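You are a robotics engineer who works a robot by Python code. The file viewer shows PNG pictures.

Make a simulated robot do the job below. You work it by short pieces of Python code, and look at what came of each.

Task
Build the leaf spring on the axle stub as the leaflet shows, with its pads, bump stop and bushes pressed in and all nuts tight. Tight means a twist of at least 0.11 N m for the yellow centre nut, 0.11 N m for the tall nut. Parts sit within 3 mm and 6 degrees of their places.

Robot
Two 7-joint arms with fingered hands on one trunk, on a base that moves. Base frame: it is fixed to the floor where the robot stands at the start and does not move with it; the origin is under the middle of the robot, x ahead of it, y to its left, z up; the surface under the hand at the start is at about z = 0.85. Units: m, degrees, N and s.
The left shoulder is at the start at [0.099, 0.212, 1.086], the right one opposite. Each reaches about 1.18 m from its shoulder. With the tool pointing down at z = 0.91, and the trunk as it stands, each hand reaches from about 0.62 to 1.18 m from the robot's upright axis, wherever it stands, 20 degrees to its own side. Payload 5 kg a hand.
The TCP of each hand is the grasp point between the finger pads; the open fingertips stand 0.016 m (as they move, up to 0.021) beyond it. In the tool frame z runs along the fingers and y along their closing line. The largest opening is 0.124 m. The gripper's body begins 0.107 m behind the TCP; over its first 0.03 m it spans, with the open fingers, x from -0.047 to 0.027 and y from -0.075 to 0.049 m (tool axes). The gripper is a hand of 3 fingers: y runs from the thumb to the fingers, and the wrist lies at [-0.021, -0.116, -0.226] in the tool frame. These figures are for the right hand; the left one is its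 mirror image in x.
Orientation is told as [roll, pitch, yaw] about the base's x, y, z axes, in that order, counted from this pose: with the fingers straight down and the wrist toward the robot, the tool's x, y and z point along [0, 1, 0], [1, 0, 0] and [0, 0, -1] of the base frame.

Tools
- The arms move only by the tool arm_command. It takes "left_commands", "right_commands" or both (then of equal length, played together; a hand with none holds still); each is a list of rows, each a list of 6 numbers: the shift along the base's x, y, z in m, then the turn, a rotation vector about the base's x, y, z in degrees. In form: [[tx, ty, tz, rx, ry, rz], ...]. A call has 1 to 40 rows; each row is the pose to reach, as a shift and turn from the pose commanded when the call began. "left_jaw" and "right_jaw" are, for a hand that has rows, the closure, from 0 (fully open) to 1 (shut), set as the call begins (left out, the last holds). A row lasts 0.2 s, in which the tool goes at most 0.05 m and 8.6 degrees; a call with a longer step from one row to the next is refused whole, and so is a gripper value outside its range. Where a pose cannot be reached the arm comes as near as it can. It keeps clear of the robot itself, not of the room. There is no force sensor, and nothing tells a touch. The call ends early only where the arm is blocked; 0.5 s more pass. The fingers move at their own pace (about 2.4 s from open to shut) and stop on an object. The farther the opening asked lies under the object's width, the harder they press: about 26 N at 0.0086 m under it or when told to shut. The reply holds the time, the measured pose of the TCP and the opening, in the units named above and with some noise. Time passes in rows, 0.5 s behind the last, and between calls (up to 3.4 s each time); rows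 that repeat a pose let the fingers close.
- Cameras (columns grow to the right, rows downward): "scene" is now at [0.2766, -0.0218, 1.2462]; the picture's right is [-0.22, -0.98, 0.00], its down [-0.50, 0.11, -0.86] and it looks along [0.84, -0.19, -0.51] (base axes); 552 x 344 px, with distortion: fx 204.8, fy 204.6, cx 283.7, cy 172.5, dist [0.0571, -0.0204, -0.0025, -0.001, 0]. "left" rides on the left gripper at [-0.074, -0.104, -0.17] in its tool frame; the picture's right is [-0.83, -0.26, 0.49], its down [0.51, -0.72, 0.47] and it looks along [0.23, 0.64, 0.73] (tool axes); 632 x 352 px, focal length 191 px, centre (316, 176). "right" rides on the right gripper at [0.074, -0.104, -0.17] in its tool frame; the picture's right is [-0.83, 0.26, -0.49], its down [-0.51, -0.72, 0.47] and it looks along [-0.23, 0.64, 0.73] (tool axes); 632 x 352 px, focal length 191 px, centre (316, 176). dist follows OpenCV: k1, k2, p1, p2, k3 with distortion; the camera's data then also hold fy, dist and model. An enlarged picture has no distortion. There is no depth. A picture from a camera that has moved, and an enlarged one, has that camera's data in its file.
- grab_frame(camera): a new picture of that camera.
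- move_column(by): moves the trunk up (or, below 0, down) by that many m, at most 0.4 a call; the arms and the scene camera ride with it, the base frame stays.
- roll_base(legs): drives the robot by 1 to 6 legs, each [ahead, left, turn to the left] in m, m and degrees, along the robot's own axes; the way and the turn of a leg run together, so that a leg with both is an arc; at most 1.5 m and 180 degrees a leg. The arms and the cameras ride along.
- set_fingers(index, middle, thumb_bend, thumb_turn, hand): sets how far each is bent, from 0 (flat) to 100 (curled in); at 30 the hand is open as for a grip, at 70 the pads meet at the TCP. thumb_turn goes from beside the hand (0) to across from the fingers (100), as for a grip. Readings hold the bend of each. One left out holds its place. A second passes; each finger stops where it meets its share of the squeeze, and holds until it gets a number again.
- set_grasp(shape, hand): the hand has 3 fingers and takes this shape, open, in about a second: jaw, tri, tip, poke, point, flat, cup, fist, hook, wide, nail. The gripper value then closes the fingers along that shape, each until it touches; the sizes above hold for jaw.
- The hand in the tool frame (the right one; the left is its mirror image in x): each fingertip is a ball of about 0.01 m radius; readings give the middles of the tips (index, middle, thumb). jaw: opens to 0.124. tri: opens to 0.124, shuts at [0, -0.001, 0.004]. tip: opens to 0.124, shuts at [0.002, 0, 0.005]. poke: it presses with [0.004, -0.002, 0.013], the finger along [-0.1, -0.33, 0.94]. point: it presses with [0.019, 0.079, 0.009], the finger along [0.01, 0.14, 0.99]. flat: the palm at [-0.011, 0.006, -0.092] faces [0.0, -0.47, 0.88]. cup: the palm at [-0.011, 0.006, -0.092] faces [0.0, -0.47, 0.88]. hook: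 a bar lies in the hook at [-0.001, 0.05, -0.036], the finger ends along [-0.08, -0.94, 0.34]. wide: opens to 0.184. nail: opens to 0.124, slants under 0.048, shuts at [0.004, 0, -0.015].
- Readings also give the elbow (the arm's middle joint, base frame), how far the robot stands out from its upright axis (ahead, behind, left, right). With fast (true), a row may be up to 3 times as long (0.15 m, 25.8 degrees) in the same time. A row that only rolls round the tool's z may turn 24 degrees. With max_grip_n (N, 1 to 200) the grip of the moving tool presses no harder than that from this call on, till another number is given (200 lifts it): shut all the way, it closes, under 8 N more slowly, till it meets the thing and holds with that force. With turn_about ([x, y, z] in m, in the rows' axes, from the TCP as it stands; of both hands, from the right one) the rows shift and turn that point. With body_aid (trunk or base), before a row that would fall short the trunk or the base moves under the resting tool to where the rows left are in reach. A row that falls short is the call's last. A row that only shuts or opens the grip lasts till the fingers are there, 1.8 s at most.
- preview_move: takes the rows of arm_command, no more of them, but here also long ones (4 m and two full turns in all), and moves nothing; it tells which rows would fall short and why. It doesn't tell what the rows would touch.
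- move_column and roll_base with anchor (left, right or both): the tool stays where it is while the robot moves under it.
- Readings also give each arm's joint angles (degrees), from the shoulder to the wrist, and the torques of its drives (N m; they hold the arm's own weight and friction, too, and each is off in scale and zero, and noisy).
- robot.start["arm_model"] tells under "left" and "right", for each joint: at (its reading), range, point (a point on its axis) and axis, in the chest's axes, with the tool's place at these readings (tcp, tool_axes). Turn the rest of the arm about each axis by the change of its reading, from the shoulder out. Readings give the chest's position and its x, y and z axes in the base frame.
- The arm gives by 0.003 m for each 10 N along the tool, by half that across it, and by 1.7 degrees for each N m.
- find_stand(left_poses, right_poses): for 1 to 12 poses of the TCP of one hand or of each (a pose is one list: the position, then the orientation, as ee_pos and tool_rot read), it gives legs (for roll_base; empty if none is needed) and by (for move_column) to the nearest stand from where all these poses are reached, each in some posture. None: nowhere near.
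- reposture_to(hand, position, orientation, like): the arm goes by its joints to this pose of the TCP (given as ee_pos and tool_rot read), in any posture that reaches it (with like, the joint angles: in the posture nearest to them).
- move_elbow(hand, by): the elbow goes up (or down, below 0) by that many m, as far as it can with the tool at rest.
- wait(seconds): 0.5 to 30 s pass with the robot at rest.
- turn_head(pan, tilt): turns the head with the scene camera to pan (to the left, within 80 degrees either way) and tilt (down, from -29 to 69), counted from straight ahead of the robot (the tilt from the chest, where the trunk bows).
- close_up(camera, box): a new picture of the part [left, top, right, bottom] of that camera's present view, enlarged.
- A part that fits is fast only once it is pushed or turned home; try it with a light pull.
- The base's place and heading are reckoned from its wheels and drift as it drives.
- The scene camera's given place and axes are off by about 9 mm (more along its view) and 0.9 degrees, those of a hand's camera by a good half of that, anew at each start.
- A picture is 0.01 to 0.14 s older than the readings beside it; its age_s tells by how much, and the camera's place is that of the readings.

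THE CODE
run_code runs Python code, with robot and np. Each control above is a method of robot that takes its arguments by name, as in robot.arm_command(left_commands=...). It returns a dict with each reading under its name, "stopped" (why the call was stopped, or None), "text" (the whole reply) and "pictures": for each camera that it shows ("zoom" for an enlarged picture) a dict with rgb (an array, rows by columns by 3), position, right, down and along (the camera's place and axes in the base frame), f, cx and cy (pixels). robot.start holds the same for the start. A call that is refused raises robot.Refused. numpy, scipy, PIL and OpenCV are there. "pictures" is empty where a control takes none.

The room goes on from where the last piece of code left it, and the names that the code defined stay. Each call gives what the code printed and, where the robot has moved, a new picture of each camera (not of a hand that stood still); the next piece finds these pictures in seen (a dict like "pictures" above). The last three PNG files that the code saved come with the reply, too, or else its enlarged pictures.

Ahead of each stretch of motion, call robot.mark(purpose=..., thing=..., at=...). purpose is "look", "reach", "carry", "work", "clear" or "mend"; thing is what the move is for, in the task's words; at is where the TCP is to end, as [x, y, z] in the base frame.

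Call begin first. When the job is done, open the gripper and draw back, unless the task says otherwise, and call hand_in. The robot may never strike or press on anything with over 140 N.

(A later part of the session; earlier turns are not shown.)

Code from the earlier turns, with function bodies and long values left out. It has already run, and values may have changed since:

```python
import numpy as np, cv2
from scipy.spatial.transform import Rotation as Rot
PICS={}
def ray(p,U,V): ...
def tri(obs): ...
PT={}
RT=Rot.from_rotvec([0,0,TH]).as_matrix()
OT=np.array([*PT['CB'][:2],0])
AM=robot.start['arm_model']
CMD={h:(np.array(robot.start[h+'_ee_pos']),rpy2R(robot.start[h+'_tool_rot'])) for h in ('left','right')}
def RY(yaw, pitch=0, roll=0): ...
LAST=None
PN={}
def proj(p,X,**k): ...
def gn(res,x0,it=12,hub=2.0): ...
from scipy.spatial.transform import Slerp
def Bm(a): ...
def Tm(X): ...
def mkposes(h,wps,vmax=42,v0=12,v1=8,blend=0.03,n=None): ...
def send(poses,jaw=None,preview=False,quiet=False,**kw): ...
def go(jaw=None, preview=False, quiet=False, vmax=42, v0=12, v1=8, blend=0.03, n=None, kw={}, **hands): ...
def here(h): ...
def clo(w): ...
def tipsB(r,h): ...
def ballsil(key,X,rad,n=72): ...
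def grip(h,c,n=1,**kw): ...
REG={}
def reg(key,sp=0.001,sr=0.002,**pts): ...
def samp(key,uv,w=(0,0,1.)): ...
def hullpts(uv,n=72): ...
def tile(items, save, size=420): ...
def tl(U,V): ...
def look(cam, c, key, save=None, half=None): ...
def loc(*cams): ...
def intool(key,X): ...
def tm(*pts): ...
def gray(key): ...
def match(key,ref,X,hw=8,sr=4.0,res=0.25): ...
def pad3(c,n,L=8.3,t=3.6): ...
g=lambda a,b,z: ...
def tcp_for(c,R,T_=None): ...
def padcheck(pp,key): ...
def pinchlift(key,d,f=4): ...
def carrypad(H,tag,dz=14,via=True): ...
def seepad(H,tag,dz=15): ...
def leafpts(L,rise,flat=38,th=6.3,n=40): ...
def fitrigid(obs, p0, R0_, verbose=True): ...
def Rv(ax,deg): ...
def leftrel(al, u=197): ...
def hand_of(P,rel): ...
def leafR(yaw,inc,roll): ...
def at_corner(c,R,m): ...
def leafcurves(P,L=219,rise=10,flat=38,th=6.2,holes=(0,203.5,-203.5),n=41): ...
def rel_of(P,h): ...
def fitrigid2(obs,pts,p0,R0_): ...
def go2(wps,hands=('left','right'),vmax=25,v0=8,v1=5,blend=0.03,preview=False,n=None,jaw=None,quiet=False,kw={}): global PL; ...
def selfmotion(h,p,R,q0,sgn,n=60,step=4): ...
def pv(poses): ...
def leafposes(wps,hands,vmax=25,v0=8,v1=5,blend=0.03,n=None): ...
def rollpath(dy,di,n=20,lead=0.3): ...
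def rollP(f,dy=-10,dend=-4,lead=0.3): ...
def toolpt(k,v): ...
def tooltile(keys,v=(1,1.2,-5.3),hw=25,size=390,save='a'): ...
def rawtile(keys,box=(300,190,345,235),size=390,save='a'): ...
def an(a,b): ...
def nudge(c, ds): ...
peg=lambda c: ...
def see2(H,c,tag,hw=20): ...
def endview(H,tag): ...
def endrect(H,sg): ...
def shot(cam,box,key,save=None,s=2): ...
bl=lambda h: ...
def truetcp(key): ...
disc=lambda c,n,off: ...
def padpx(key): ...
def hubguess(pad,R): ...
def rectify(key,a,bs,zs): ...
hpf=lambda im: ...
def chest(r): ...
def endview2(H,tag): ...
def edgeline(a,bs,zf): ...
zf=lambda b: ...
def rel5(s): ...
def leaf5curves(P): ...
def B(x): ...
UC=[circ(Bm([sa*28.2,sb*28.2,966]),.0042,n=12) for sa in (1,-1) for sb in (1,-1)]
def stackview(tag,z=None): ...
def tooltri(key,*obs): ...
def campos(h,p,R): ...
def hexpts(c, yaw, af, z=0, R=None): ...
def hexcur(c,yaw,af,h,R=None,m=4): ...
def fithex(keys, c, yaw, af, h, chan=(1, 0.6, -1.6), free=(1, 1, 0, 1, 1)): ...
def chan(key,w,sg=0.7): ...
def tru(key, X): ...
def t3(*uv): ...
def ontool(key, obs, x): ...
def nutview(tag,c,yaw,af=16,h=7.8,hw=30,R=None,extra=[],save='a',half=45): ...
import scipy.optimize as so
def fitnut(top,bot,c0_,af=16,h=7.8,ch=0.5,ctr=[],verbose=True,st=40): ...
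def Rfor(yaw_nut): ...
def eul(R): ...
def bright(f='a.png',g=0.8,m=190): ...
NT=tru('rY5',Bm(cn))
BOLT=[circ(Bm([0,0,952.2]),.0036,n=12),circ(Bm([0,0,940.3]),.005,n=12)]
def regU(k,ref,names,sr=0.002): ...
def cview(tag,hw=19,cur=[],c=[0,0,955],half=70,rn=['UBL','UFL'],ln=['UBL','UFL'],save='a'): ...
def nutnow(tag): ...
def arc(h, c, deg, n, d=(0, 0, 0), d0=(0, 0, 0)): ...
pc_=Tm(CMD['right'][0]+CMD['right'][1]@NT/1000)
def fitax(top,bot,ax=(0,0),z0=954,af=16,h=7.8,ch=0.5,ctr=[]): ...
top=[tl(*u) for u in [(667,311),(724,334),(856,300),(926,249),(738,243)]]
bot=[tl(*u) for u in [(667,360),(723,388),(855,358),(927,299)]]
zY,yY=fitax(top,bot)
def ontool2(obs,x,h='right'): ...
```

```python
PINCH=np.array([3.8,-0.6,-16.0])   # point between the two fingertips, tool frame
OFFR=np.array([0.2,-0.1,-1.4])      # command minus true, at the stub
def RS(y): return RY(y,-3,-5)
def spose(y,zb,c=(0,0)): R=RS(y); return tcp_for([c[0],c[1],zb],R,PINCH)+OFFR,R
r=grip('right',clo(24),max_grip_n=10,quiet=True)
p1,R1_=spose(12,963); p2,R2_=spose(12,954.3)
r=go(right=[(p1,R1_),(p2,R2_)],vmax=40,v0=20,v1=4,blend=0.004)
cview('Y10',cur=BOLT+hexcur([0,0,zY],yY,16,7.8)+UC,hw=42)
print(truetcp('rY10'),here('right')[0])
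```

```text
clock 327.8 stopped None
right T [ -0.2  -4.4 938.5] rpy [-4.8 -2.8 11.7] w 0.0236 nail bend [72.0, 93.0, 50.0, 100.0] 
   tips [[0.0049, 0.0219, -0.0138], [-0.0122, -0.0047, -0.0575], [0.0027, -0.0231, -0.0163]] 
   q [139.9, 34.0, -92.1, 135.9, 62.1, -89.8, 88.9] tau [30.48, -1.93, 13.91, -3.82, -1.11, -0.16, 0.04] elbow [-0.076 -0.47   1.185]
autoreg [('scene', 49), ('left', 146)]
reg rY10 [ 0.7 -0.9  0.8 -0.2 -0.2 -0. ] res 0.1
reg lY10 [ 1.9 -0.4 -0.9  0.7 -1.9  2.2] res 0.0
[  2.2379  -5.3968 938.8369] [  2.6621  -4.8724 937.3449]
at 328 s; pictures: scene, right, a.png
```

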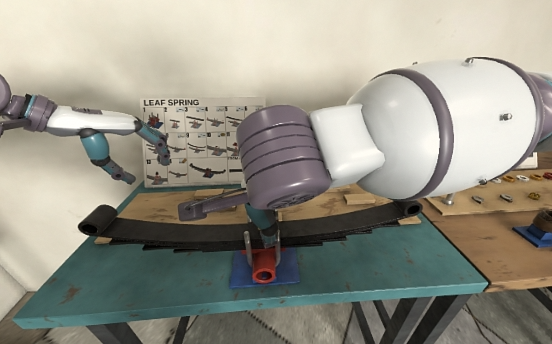

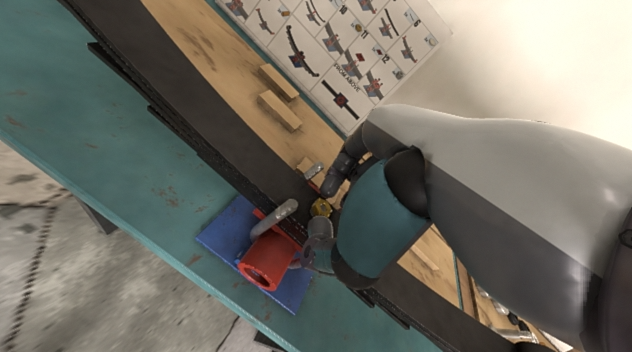

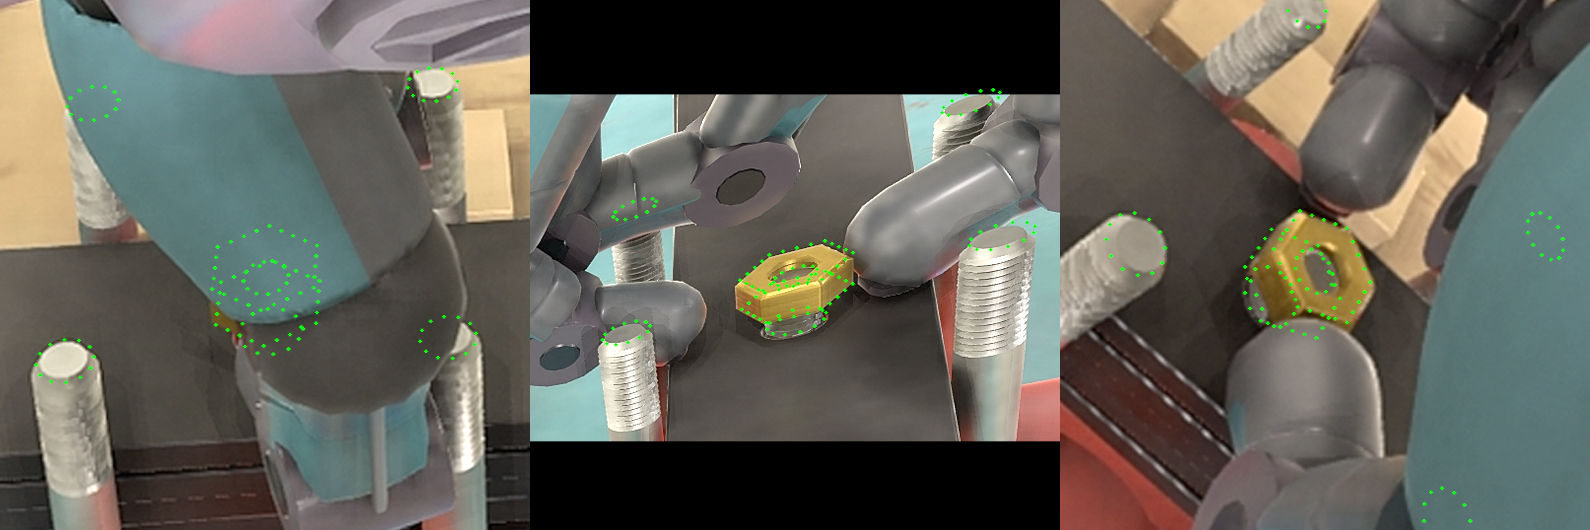

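```python
def hexfit_ax(k,ax,z0,af=16,h=7.8,w='Y',sign=1,dz=1.5,verbose=True):
    # silhouette search over height and turn, axis known
    best=[]
    def sc(z,y,da=0):
        c=[ax[0]+da,ax[1],z]
        P_=np.vstack([hexpts(c,y,af-1.6,0),hexpts(c,y,af-.3,-.8),hexpts(c,y,af-.3,-h+.3)])
        Pn,Nn=hullpts(proj(k,OT+(P_/1000)@RT.T)); return np.clip(sign*(samp(k,Pn-Nn*2.2,w)-samp(k,Pn+Nn*2.2,w)),-.1,.35).mean()
    best=max([(sc(z,y),z,y) for z in np.arange(z0-dz,z0+dz+.01,.5) for y in range(0,60,6)])
    x=np.array([best[1],best[2],0.]); b=best[0]; st=np.array([.3,3,.3])
    for it in range(5):
        imp=True
        while imp:
            imp=False
            for i in range(3):
                for s_ in (1,-1):
                    y=x.copy(); y[i]+=s_*st[i]; v_=sc(*y)
                    if v_>b+1e-6: b=v_; x=y; imp=True
        st/=2
    if verbose: print(k,'top %.2f yaw %.1f da %.2f score %.2f'%(x[0],x[1]%60,x[2],b/.35))
    return x[0],x[1]%60
hexfit_ax('lY9',(0,0),954.5); hexfit_ax('lY10',(0,0),954.5)
def lview(tag,z):
    look('left',[0,0,955],'l'+tag); regU('l'+tag,'lY5',['UFL'],0.004); return hexfit_ax('l'+tag,(0,0),z)
def spath(y0,y1,zb,n=4,hold=1):
    return [(Bm(p),R) for p,R in [spose(y0,zb)]*hold+[spose(y,zb) for y in np.linspace(y0,y1,n+1)[1:]]]
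r=send({'right':spath(12,-18,954.3)},{'right':1.0},max_grip_n=10)
zY,yY=lview('Y11',954)
cview('Y11',cur=BOLT+hexcur([0,0,zY],yY,16,7.8)+UC,hw=42,rn=None,ln=['UFL'])
```

```text
lY9 top 954.41 yaw 26.8 da -0.17 score 0.67
lY10 top 953.83 yaw 25.9 da 0.07 score 0.68
clock 329.7 stopped None
right T [ -1.7  -5.3 938.9] rpy [ -4.6  -3.  -18. ] w 0.0108 nail bend [74.0, 100.0, 50.0, 100.0] 
   tips [[0.0066, 0.0127, -0.015], [-0.0125, -0.004, -0.069], [0.002, -0.0194, -0.0168]] 
   q [147.2, 24.3, -98.0, 131.2, 73.3, -103.1, 119.6] tau [32.21, -0.46, 13.44, -5.85, -1.26, -0.94, 0.24] elbow [-0.055 -0.402  1.241]
Traceback (most recent call last):
  File "code265", line 27, in <module>
    zY,yY=lview('Y11',954)
          ~~~~~^^^^^^^^^^^
  File "code265", line 23, in lview
    look('left',[0,0,955],'l'+tag); regU('l'+tag,'lY5',['UFL'],0.004); return hexfit_ax('l'+tag,(0,0),z)
                                    ~~~~^^^^^^^^^^^^^^^^^^^^^^^^^^^^^
  File "code257", line 8, in regU
    REG.pop(PICS[k]['pose'],None); reg(k,sp=0.002,sr=sr,**pts); return list(pts)
                                   ~~~^^^^^^^^^^^^^^^^^^^^^^^^
  File "code44", line 12, in reg
    print('reg',key,np.round(s.x*1000,1),'res',np.round(np.abs(s.fun[:-6]).max()*1.2,1))
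                                                        ~~~~~~~~~~~~~~~~~~~~~~^^
ValueError: zero-size array to reduction operation maximum which has no identity
at 330 s; pictures: scene, right, 1406_zoom.png
```

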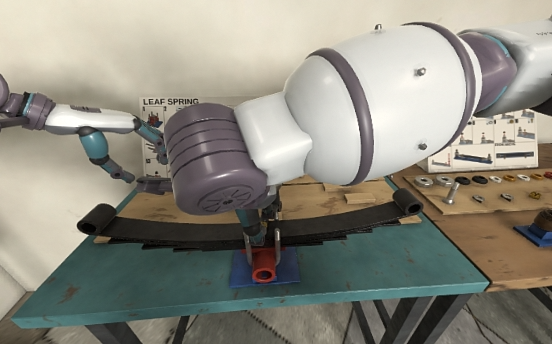

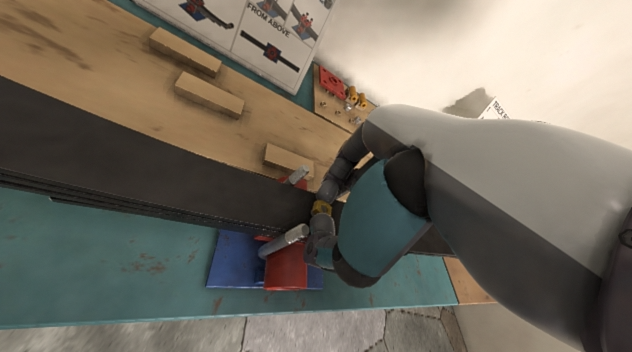

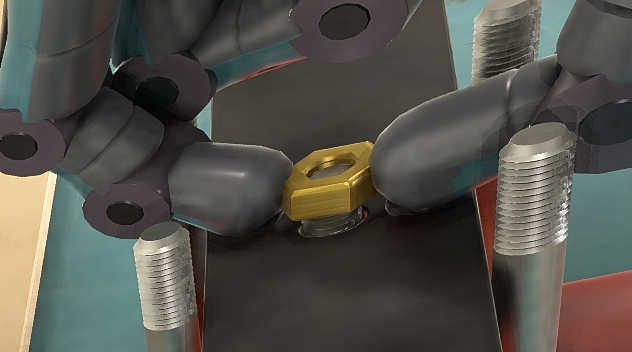

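```python
def matchv(key,ref,c,ha=7,hz=7,sr=3.0,res=0.1):
    # match a patch in the upright plane b = const round table point c
    ga=np.arange(-(ha+sr),ha+sr+1e-6,res); gz=np.arange(-(hz+sr),hz+sr+1e-6,res); A_,Z_=np.meshgrid(ga,gz,indexing='ij')
    P_=Bm(c)+np.stack([A_,0*A_,Z_],-1)@RT.T/1000; ims=[]; m=int(round(sr/res))
    for k in (key,ref):
        uv=proj(k,P_)/PICS[k]['s']-.5
        ims.append(cv2.GaussianBlur(cv2.remap(gray(k),uv[...,0].astype(np.float32),uv[...,1].astype(np.float32),cv2.INTER_CUBIC,borderMode=cv2.BORDER_REPLICATE),(0,0),4))
    M_=cv2.matchTemplate(ims[0],ims[1][m:-m,m:-m],cv2.TM_CCOEFF_NORMED); i,j=np.unravel_index(M_.argmax(),M_.shape)
    d=np.array([i-m,0,j-m])*res
    return proj(key,Bm(np.array(c)+d)),M_[i,j],d
PT['ThF']=Bm([-28.2,28.2,944]); PT['ThB']=Bm([28.2,28.2,944])
def regL(k,ref='lY5',names=('ThF','ThB')):
    pts={}
    for n in names:
        u,s_,d=matchv(k,ref,Tm(PT[n]))
        if s_>0.8: pts[n]=u
    if not pts: print('regL failed'); return
    p=PICS[k]; x0=PN.get(p['pose'],np.zeros(6)).copy()
    res=lambda x: np.concatenate([(proj(k,PT[n],pn=x)-uv)/0.5 for n,uv in pts.items()]+[(x-x0)/([.001]*3+[.002]*3)])
    s=gn(res,x0.copy(),4); PN[p['pose']]=s.x; return list(pts)
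for k in ['lY9','lY10','lY11']:
    if k=='lY11': loc('left')
    print(regL(k)); hexfit_ax(k,(0,0),954)
zY,yY=hexfit_ax('lY11',(0,0),954)
tile([('lY10',[0,0,950],16,hexcur([0,0,954],26,16,7.8)+BOLT),('lY11',[0,0,950],16,hexcur([0,0,zY],yY,16,7.8)+BOLT)],'a',size=780); bright()
print(AM['right']['range'])
```

```text
['ThF', 'ThB']
lY9 top 953.35 yaw 32.1 da 0.39 score 0.66
['ThF', 'ThB']
lY10 top 953.50 yaw 27.0 da 0.04 score 0.57
autoreg [('left', 150)]
['ThF', 'ThB']
lY11 top 953.54 yaw 46.9 da 0.34 score 0.50
lY11 top 953.54 yaw 46.9 da 0.34 score 0.50
[[-66.0, 170.0], [-23.0, 147.0], [-147.0, 147.0], [2.0, 144.0], [-164.0, 164.0], [-115.0, 115.0], [-172.0, 172.0]]
at 330 s; pictures: a.png
```

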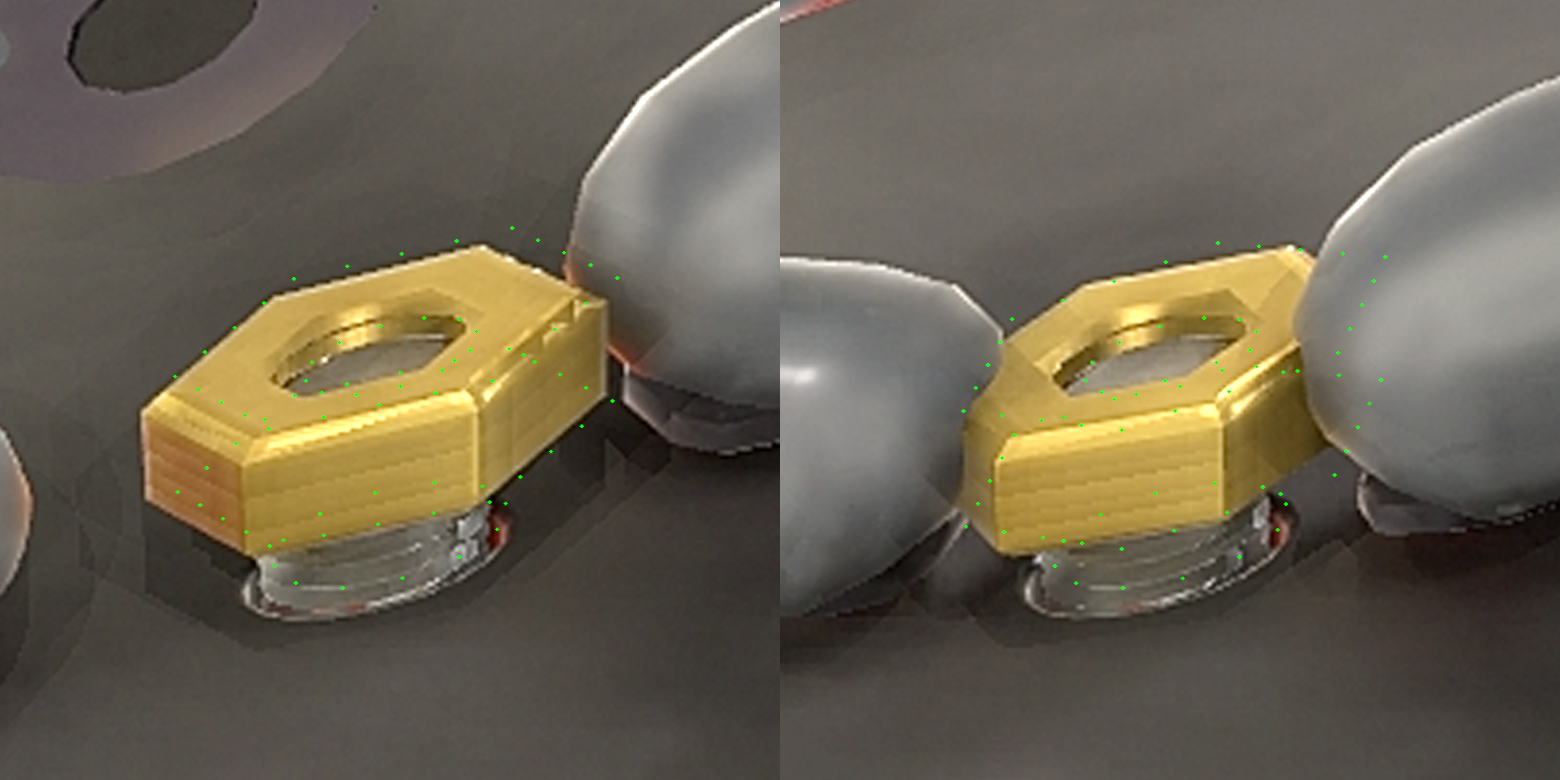

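```python
robot.mark(purpose='work',thing='yellow centre nut',at=list(Bm([-48,-14,948])))
p,R=here('right')
r=send({'right':[CMD['right']]+mkposes('right',[(Bm(p+[0,0,30]),RY(2,-1,-2))],vmax=30,v0=20,v1=20)},{'right':clo(24)},quiet=True)
r=go(right=[([-46,-12,968],RY(6,0,0))],jaw={'right':clo(120)},n=8)
loc('scene','left')
tb=[Tm(x) for x in tipsB(LAST,'right')]; print(np.round(tb,1))
look('left',[0,0,985],'lY12',half=55); look('scene',[0,0,975],'sY12'); look('right',tb[0],'rY12',half=70)
tile([(k,[10,0,975],60,UC+BOLT) for k in ['sY12','lY12','rY12']],'a',size=530); bright()
```

```text
clock 334.1 stopped None
right T [-46.5 -11.7 969.9] rpy [-0.1 -0.1  6. ] w 0.1125 nail bend [31.0, 93.0, 33.0, 97.0] 
   tips [[0.0002, 0.0685, 0.0035], [-0.0132, -0.0035, -0.0562], [-0.0004, -0.0709, 0.0032]] 
   q [148.1, 35.2, -92.3, 139.8, 72.5, -88.6, 99.1] tau [29.21, -2.57, 12.52, -6.59, -1.19, -0.09, 0.14] elbow [-0.099 -0.478  1.234]
autoreg [('scene', 33), ('left', 168)]
[[  21.6   -4.3  966.5]
 [ -48.7  -25.1 1026.1]
 [-117.   -19.5  966.6]]
at 335 s; pictures: scene, right, a.png
```

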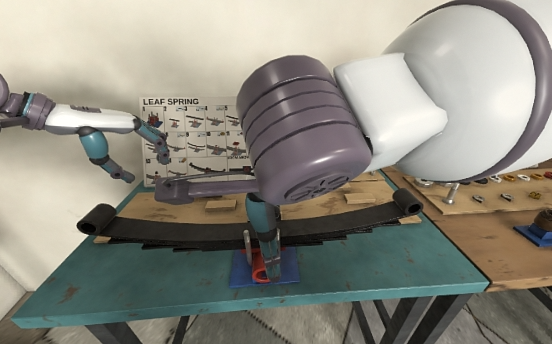

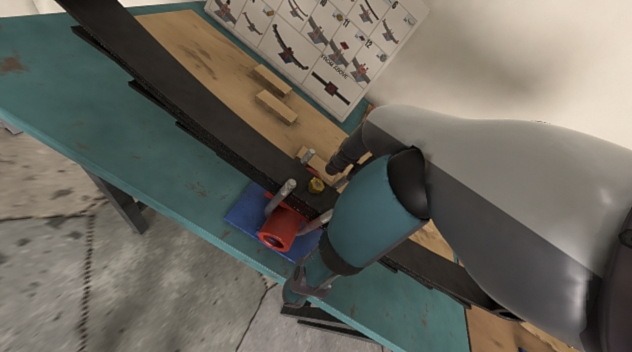

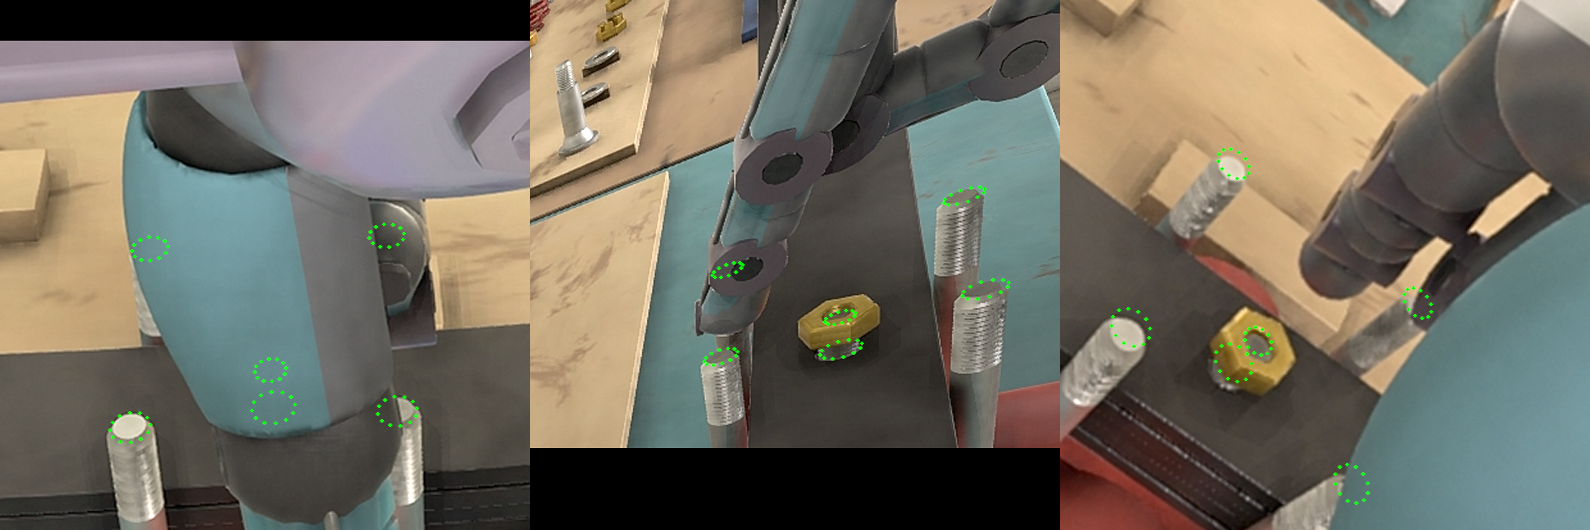

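```python
pts=dict(UBL=tl(1231,167)[1:],UFL=tl(1126,334)[1:]); 
ob={'DIP':tl(747,271),'PIP':tl(783,168),'mid PIP':tl(846,135),'ballL':tl(735,309),'ballR':tl(1328,270),'nail':tl(700,333)}
reg('rY12',sp=0.003,**pts); regL('lY12'); print('true',truetcp('rY12').round(1),here('right')[0])
for nm,x in [('DIP',12),('PIP',12),('mid PIP',-1),('ballL',0.5),('nail',5)]: print(nm,ontool('rY12',ob[nm],x))
X,e=tri([ob['ballL'],ob['ballR']]); print('ball',Tm(X).round(1),tru('rY12',X),e)
look('left',[0,0,955],'lY12b'); regL('lY12b'); zY,yY=hexfit_ax('lY12b',(0,0),954)
tb=Bm(truetcp('rY12'))+PICS['rY12']['tcp'][1]@np.array([0.0003,0.0688,0.0035])
tile([('lY12b',[15,0,965],32,[ballsil('lY12b',tb,.0096,24)]+hexcur([0,0,zY],yY,16,7.8)),('rY12',[15,0,965],32,[ballsil('rY12',tb,.0096,24)]+hexcur([0,0,zY],yY,16,7.8))],'a',size=780); bright()
```

```text
reg rY12 [ 2.5 -1.3 -1.   0.   0.1  0.2] res 0.5
true [-44.1 -11.5 968.8] [-46. -12. 968.]
DIP (array([ 21.2,   7.4, 981.2]), array([ 12. ,  67. , -12.3]))
PIP (array([  11.5,    6.5, 1009.3]), array([ 12. ,  57.2, -40.5]))
mid PIP (array([  -2.1,   -8.1, 1006. ]), array([ -1. ,  42.2, -37.1]))
ballL (array([ 25.7,  -3.7, 963. ]), array([ 0.5, 70.2,  5.9]))
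nail (array([ 35.2,   1.8, 960.6]), array([ 5. , 80.2,  8.3]))
ball [ 25.5  -5.3 961.6] [-1.1 69.9  7.3] [np.float64(0.51), np.float64(0.51)]
lY12b top 953.02 yaw 19.3 da 0.62 score 0.69
at 337 s; pictures: a.png
```

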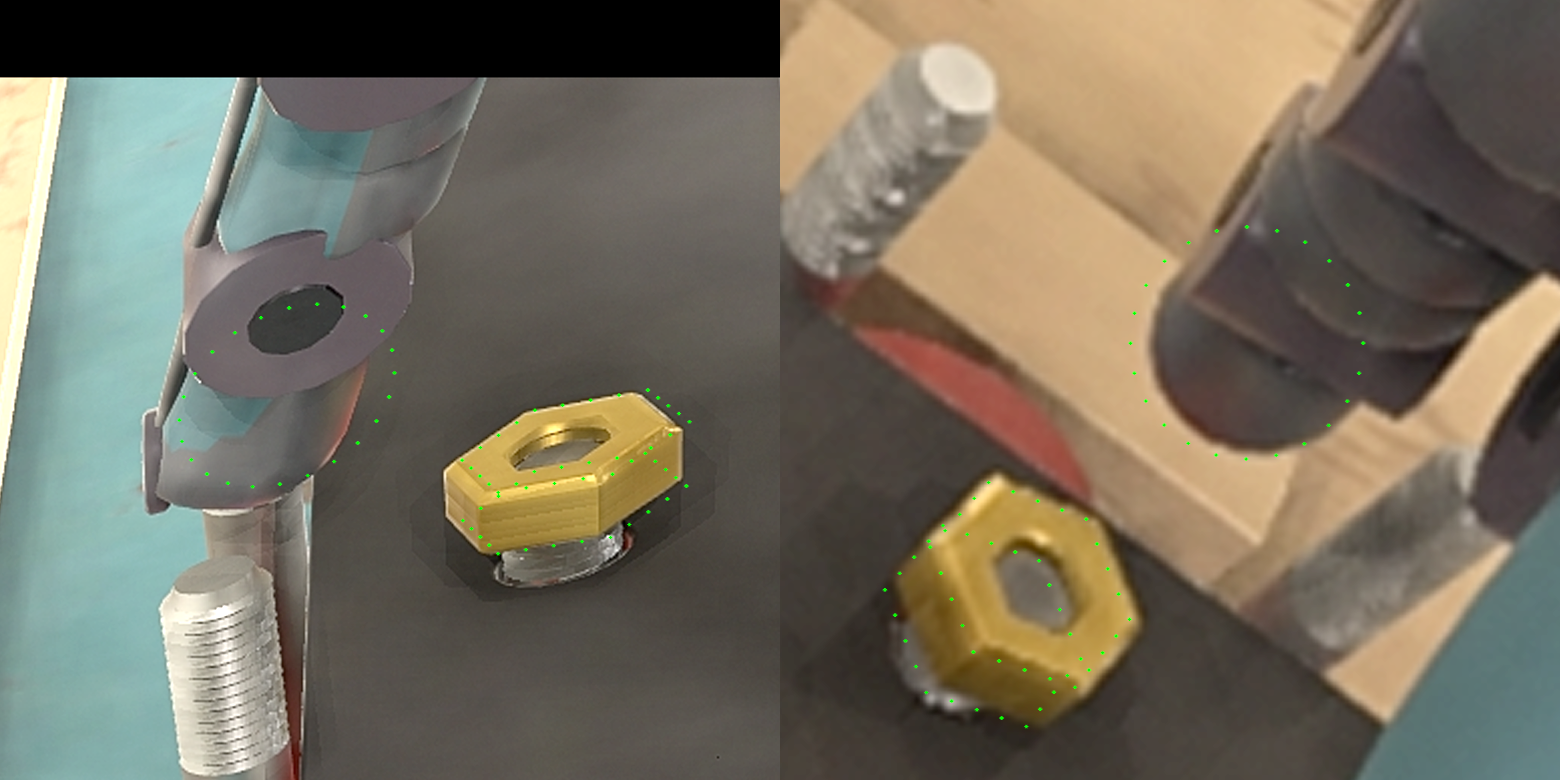

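```python
IB=np.array([-0.3,70.5,4.8]); RO=RY(50,12,0); OFFO=np.array([-1.0,0,-1.0])
def opose(x,y,z): return tcp_for([x,y,z],RO,IB)+OFFO,RO
p,R=here('right'); b0=Tm(CMD['right'][0]+R@IB/1000); print(b0)
sl_=Slerp([0,1],Rot.from_matrix([R,RO])); W_=[]
for t in np.linspace(0,1,7)[1:]:
    Rt=sl_(t).as_matrix(); W_.append((Bm(tcp_for(b0*(1-t)+t*(np.array([24,0,960.])+OFFO),Rt,IB)),Rt))
W_+=[(Bm(opose(24,0,z)[0]),RO) for z in (955,952.5)]
def orbit(r_,z,a0,deg,step=15,r0=None,c=(0,0)):
    out=[]
    for k,an in enumerate(np.arange(step,abs(deg)+1e-6,step)):
        rr=r_ if r0 is None else r_+(r0-r_)*max(0,1-an/45); t=np.radians(a0-an)
        out.append((Bm(opose(c[0]+rr*np.cos(t),c[1]+rr*np.sin(t),z)[0]),RO))
    return out
print(pv({'right':W_+orbit(16,951.5,0,360,r0=24)}))
r=send({'right':W_})
def oview(tag,b):
    loc('left'); look('left',[5,0,960],'l'+tag,half=36); regL('l'+tag); look('right',[0,0,955],'r'+tag,half=70); look('scene',[0,0,955],'s'+tag)
    tile([(k+tag,[0,0,958],40,UC+BOLT+[ballsil(k+tag,Bm(b),.0096,24)]) for k in 'slr'],'a',size=530); bright()
oview('Y13',[24,0,952.5])
```

```text
[ 24.1452  -4.9291 963.2   ]
every row is in reach
clock 341.0 stopped None
right T [-19.7 -51.9 973.1] rpy [ 0.  11.8 50. ] w 0.1125 nail bend [31.0, 93.0, 33.0, 97.0] 
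   tips [[0.0002, 0.0685, 0.0035], [-0.0132, -0.0035, -0.0562], [-0.0004, -0.0709, 0.0032]] 
   q [141.8, 45.4, -88.5, 128.5, 92.4, -71.9, 35.0] tau [30.27, -3.85, 13.25, -5.51, -0.28, 0.68, 0.24] elbow [-0.135 -0.549  1.182]
autoreg [('left', 182)]
at 342 s; pictures: scene, right, a.png
```

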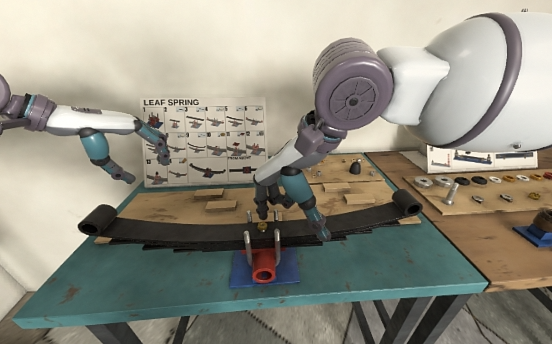

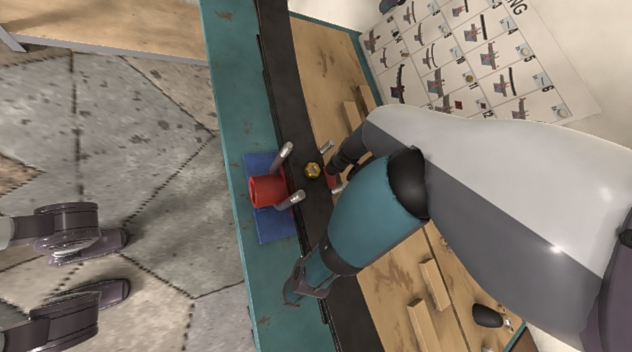

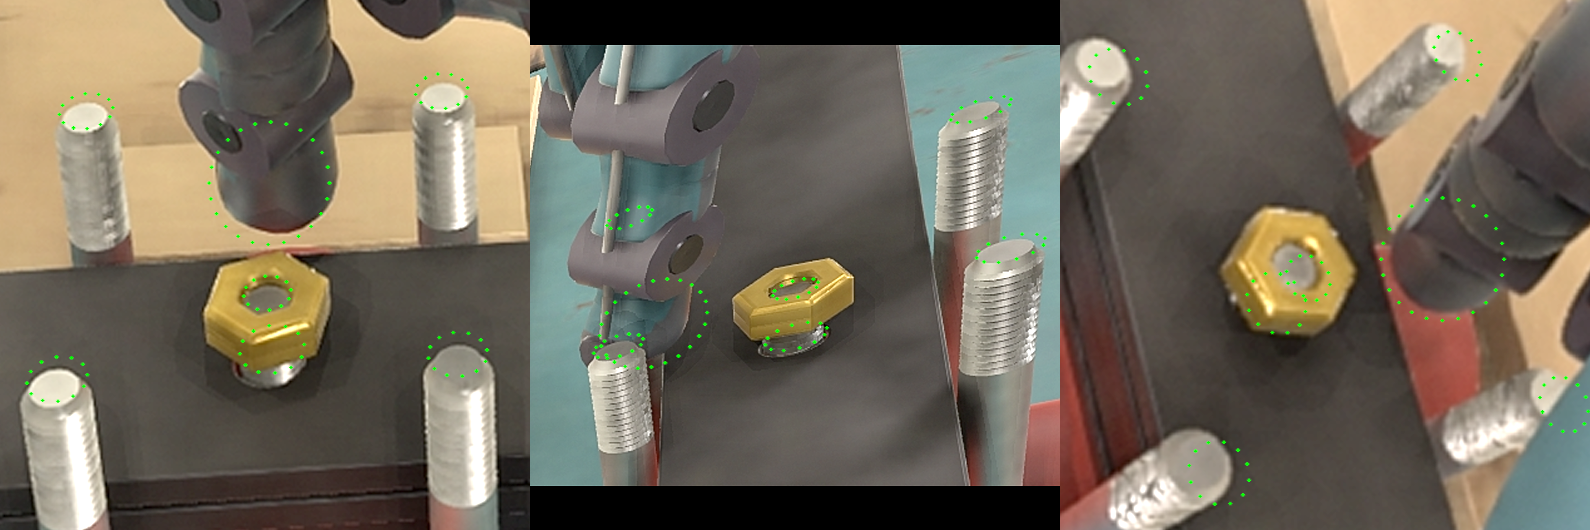

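```python
reg('sY13',sp=0.002,UBL=tl(85,116)[1:],UBR=tl(443,96)[1:],UFL=tl(54,387)[1:],UFR=tl(460,362)[1:])
reg('rY13',sp=0.003,UBL=tl(1443,46)[1:],UFL=tl(1101,62)[1:],UFR=tl(1200,461)[1:])
REG.pop(PICS['lY13']['pose'],None); reg('lY13',sp=0.002,sr=0.005,UBL=tl(616,355)[1:],UFL=tl(1008,251)[1:],UFR=tl(976,112)[1:])
tile([(k+'Y13',[27,0,953],17,[]) for k in 'slr'],'a',size=530); bright()
print(truetcp('rY13'),here('right')[0])
```

```text
reg sY13 [ 2.8 -1.3 -1.6 -0.6 -0.1  1.6] res 1.5
reg rY13 [ 1.5 -2.7 -0.3 -0.5 -0.2  1. ] res 1.2
reg lY13 [ 0.  -0.9 -1.7 -3.2 -7.4  2.7] res 1.4
[-17.7271 -53.0672 972.6468] [-20.9146 -51.8686 970.8529]
at 342 s; pictures: a.png
```

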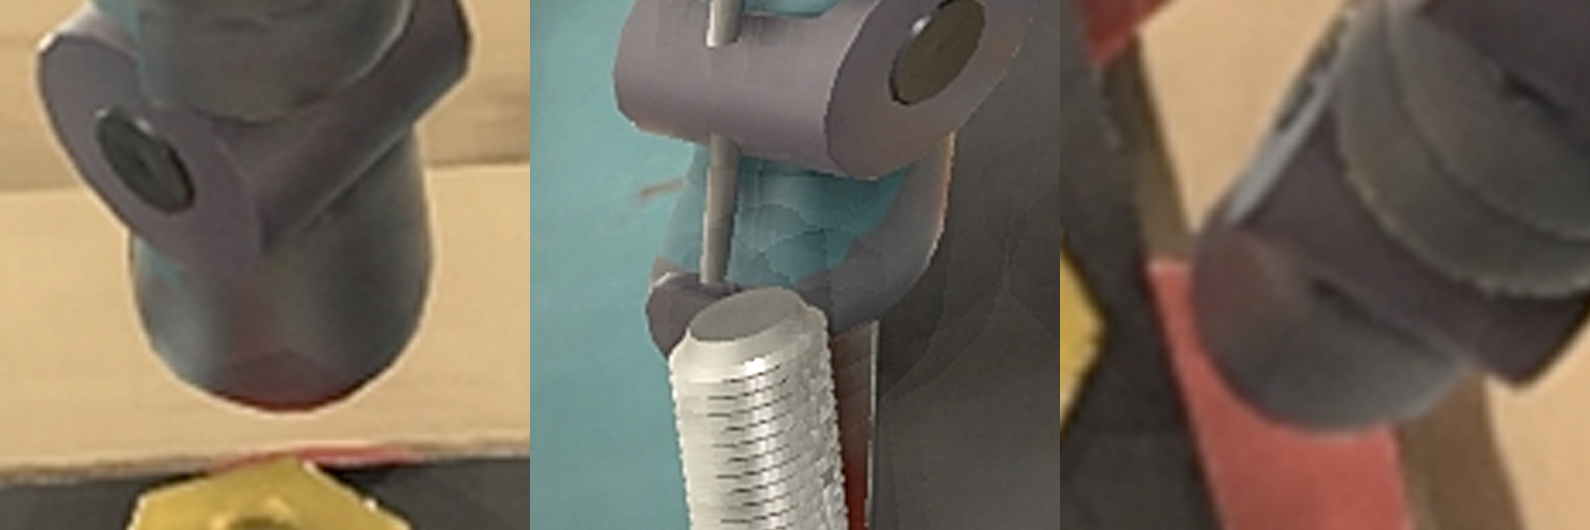

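```python
def fitball(obs,c0_,r0=9.6,sr=1.0):
    rs=[(lambda C,d:(Tm(C),d@RT/np.linalg.norm(d)))(*ray(*o)) for o in obs]
    def res(x): return np.r_[[np.linalg.norm(np.cross(x[:3]-C,d))-x[3] for C,d in rs],(x[3]-r0)/sr*0.3]
    s=so.least_squares(res,np.r_[c0_,r0]); print('ball',s.x.round(1),'res',np.abs(s.fun).max().round(2)); return s.x[:3]
ob=[tl(*u) for u in [(133,270),(150,335),(205,385),(285,411),(370,378),(420,310),(432,255),(946,215),(925,270),(880,315),(848,335),(652,275),(668,225),(1196,270),(1205,340),(1255,400),(1335,432),(1420,412)]]
bc=fitball(ob,[27,0,953.]); print(tru('rY13',Bm(bc)))
```

```text
ball [ 26.9  -1.3 954.4   9.6] res 0.63
[-0.9 70.7  3.9]
at 342 s; pictures: none, as the robot has not moved
```

```python
OFFO=OFFO+np.array([-2.3,1.0,-1.6])
robot.mark(purpose='work',thing='yellow centre nut',at=list(Bm(opose(16,0,952)[0])))
r=send({'right':[(Bm(opose(21,0,952)[0]),RO)]+orbit(16.2,952,0,360,r0=19)})
oview('Y14',[16.2,0,952]); zY,yY=hexfit_ax('lY14',(0,0),951,dz=4)
```

```text
clock 347.5 stopped None
right T [-31.5 -50.6 970.4] rpy [ 0.1 11.7 49.8] w 0.1124 nail bend [31.0, 93.0, 33.0, 97.0] 
   tips [[-0.001, 0.0701, 0.0027], [-0.0132, -0.0035, -0.0562], [-0.0004, -0.0709, 0.0032]] 
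   q [142.1, 45.6, -88.5, 130.1, 92.1, -71.9, 36.6] tau [29.98, -4.21, 14.43, -4.26, -0.04, 0.55, 0.04] elbow [-0.137 -0.553  1.185]
autoreg [('left', 178)]
lY14 top 953.46 yaw 35.2 da 0.11 score 0.77
at 348 s; pictures: scene, right, a.png
```

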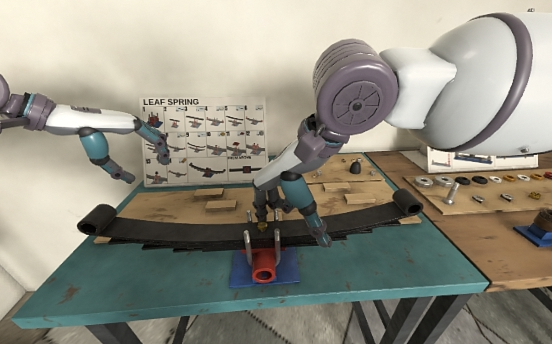

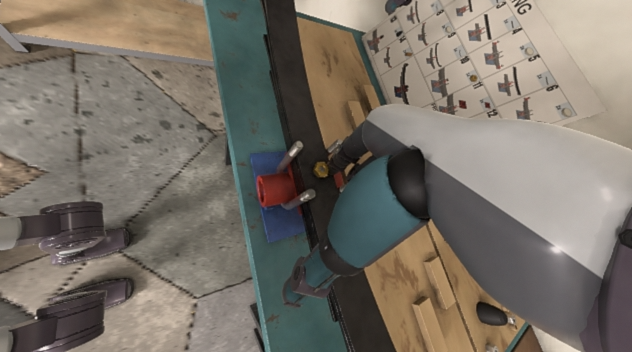

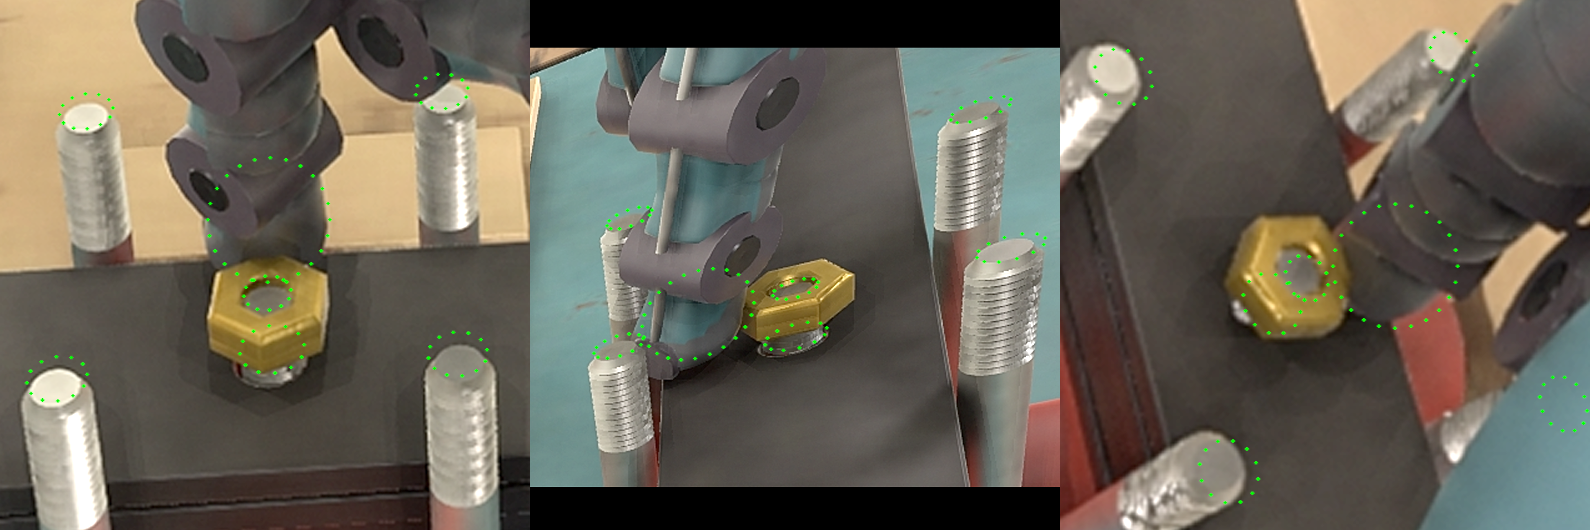

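```python
look('left',[0,0,955],'lY14b'); 
for k in ['lY9','lY10','lY12b','lY14b']: regL(k); hexfit_ax(k,(0,0),953.5)
tile([(k,[0,0,948],14,[]) for k in ['lY9','lY10','lY12b','lY14b']],'a',size=400); bright()
look('scene',[0,0,955],'sY14b'); 
reg('sY14b',sp=0.002,**{n:match('sY14b','sY13',PT[n],hw=5)[0] for n in ['UBL','UFL','UFR']})
tile([(k,[0,0,948],16,[]) for k in ['sY13','sY14b']],'b',size=700); bright('b.png')
```

```text
lY9 top 952.85 yaw 33.0 da 0.68 score 0.66
lY10 top 952.76 yaw 27.8 da 0.75 score 0.68
lY12b top 952.72 yaw 18.8 da 0.69 score 0.68
lY14b top 952.87 yaw 32.8 da 0.52 score 0.73
reg sY14b [ 2.4 -0.7 -0.9 -0.3 -0.   0.3] res 0.7
at 348 s; pictures: a.png, b.png
```

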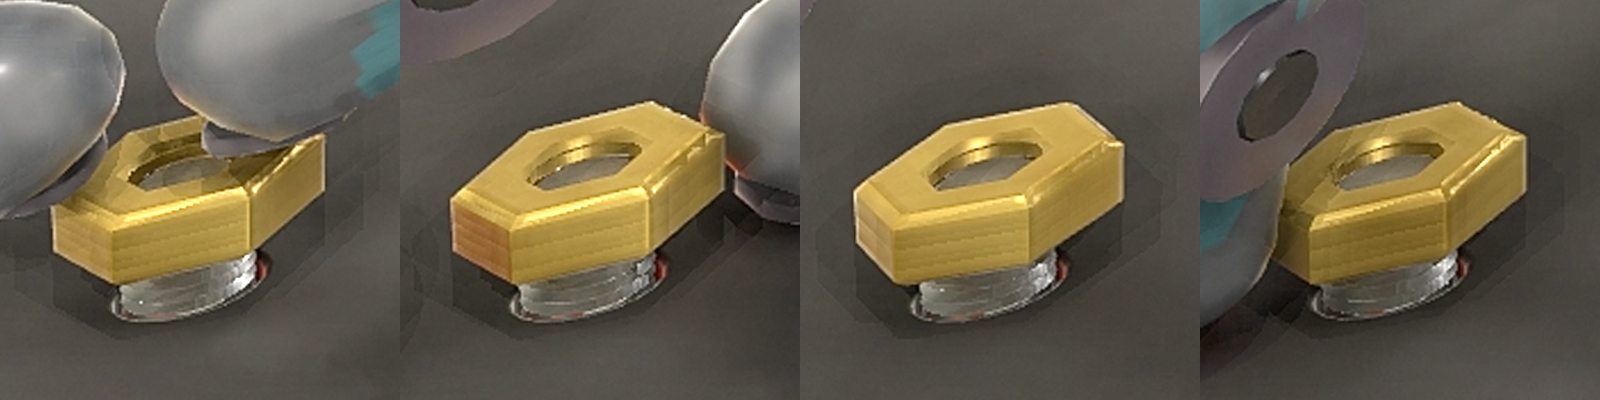

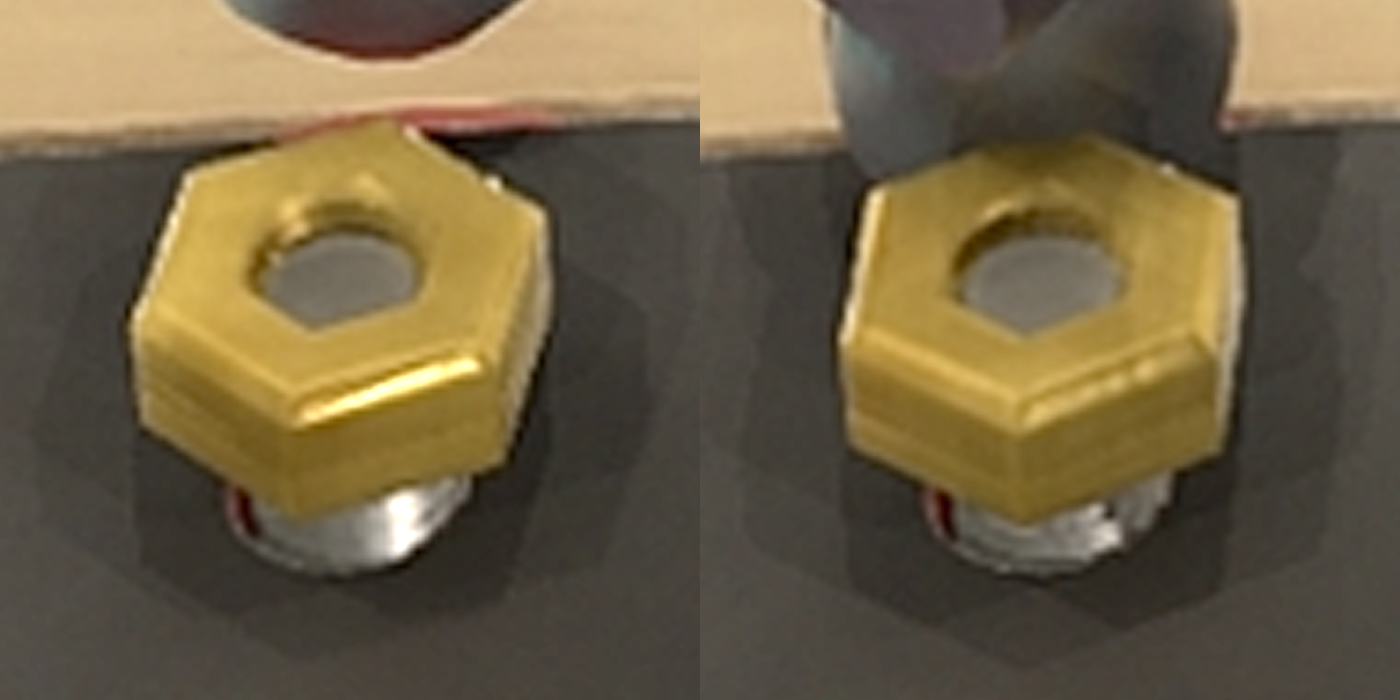

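```python
def nutyaw(tag,z=953.5,show=True):
    look('scene',[0,0,955],'s'+tag); look('left',[0,0,955],'l'+tag); loc('left'); regL('l'+tag); look('right',[0,0,955],'r'+tag,half=50)
    o=hexfit_ax('l'+tag,(0,0),z)
    if show: tile([(k+tag,[0,0,950],22,[]) for k in 'slr'],'a',size=530); bright()
    return o
r=send({'right':orbit(16.2,952,0,20,step=10)})
nutyaw('Y15')
```

```text
clock 348.5 stopped None
right T [-32.  -55.7 970.4] rpy [ 0.1 11.7 49.5] w 0.1125 nail bend [31.0, 93.0, 33.0, 97.0] 
   tips [[-0.0006, 0.0709, 0.0033], [-0.0132, -0.0035, -0.0562], [-0.0004, -0.0709, 0.0032]] 
   q [142.0, 46.4, -88.3, 130.5, 92.2, -72.0, 36.4] tau [28.89, -3.22, 13.66, -4.05, 0.47, 0.29, -0.09] elbow [-0.139 -0.552  1.182]
autoreg [('left', 167)]
lY15 top 953.06 yaw 30.8 da 0.37 score 0.75
at 349 s; pictures: scene, right, a.png
```

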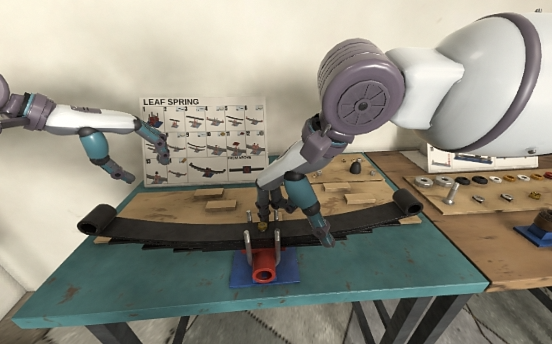

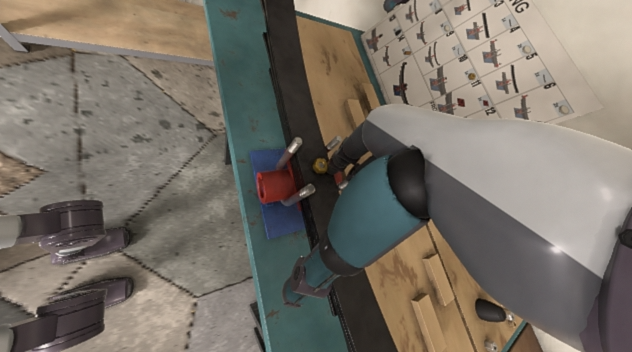

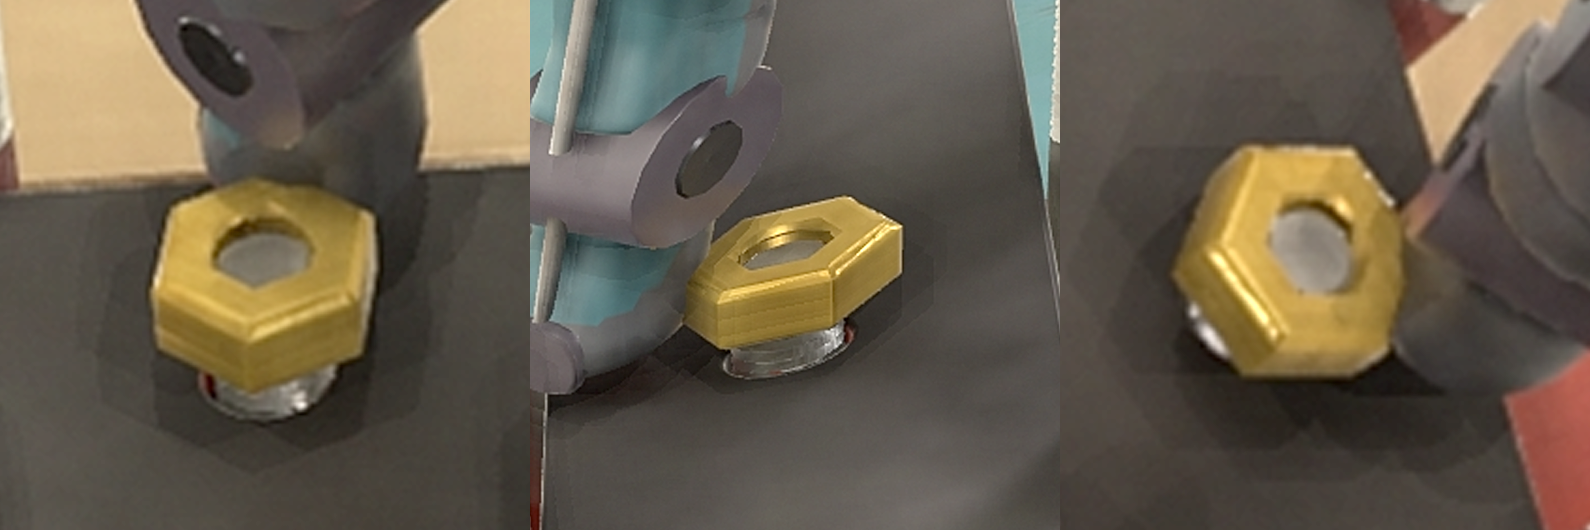

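```python
r=send({'right':[(Bm(opose(13.3*np.cos(np.radians(a_)),13.3*np.sin(np.radians(a_)),952)[0]),RO) for a_ in (-20,-28,-36,-45)]})
nutyaw('Y16')
```

```text
clock 349.8 stopped None
right T [-36.7 -60.  971.4] rpy [-0.1 11.7 49.2] w 0.1136 nail bend [34.0, 93.0, 30.0, 97.0] 
   tips [[0.0007, 0.062, 0.0065], [-0.0132, -0.0035, -0.0562], [-0.0004, -0.0709, 0.0032]] 
   q [142.8, 47.0, -89.1, 131.3, 92.2, -71.7, 37.0] tau [28.5, -5.98, 14.62, -3.02, 0.96, 1.36, 0.0] elbow [-0.144 -0.56   1.186]
autoreg [('left', 186)]
lY16 top 952.94 yaw 22.9 da -0.04 score 0.64
at 351 s; pictures: scene, right, a.png
```

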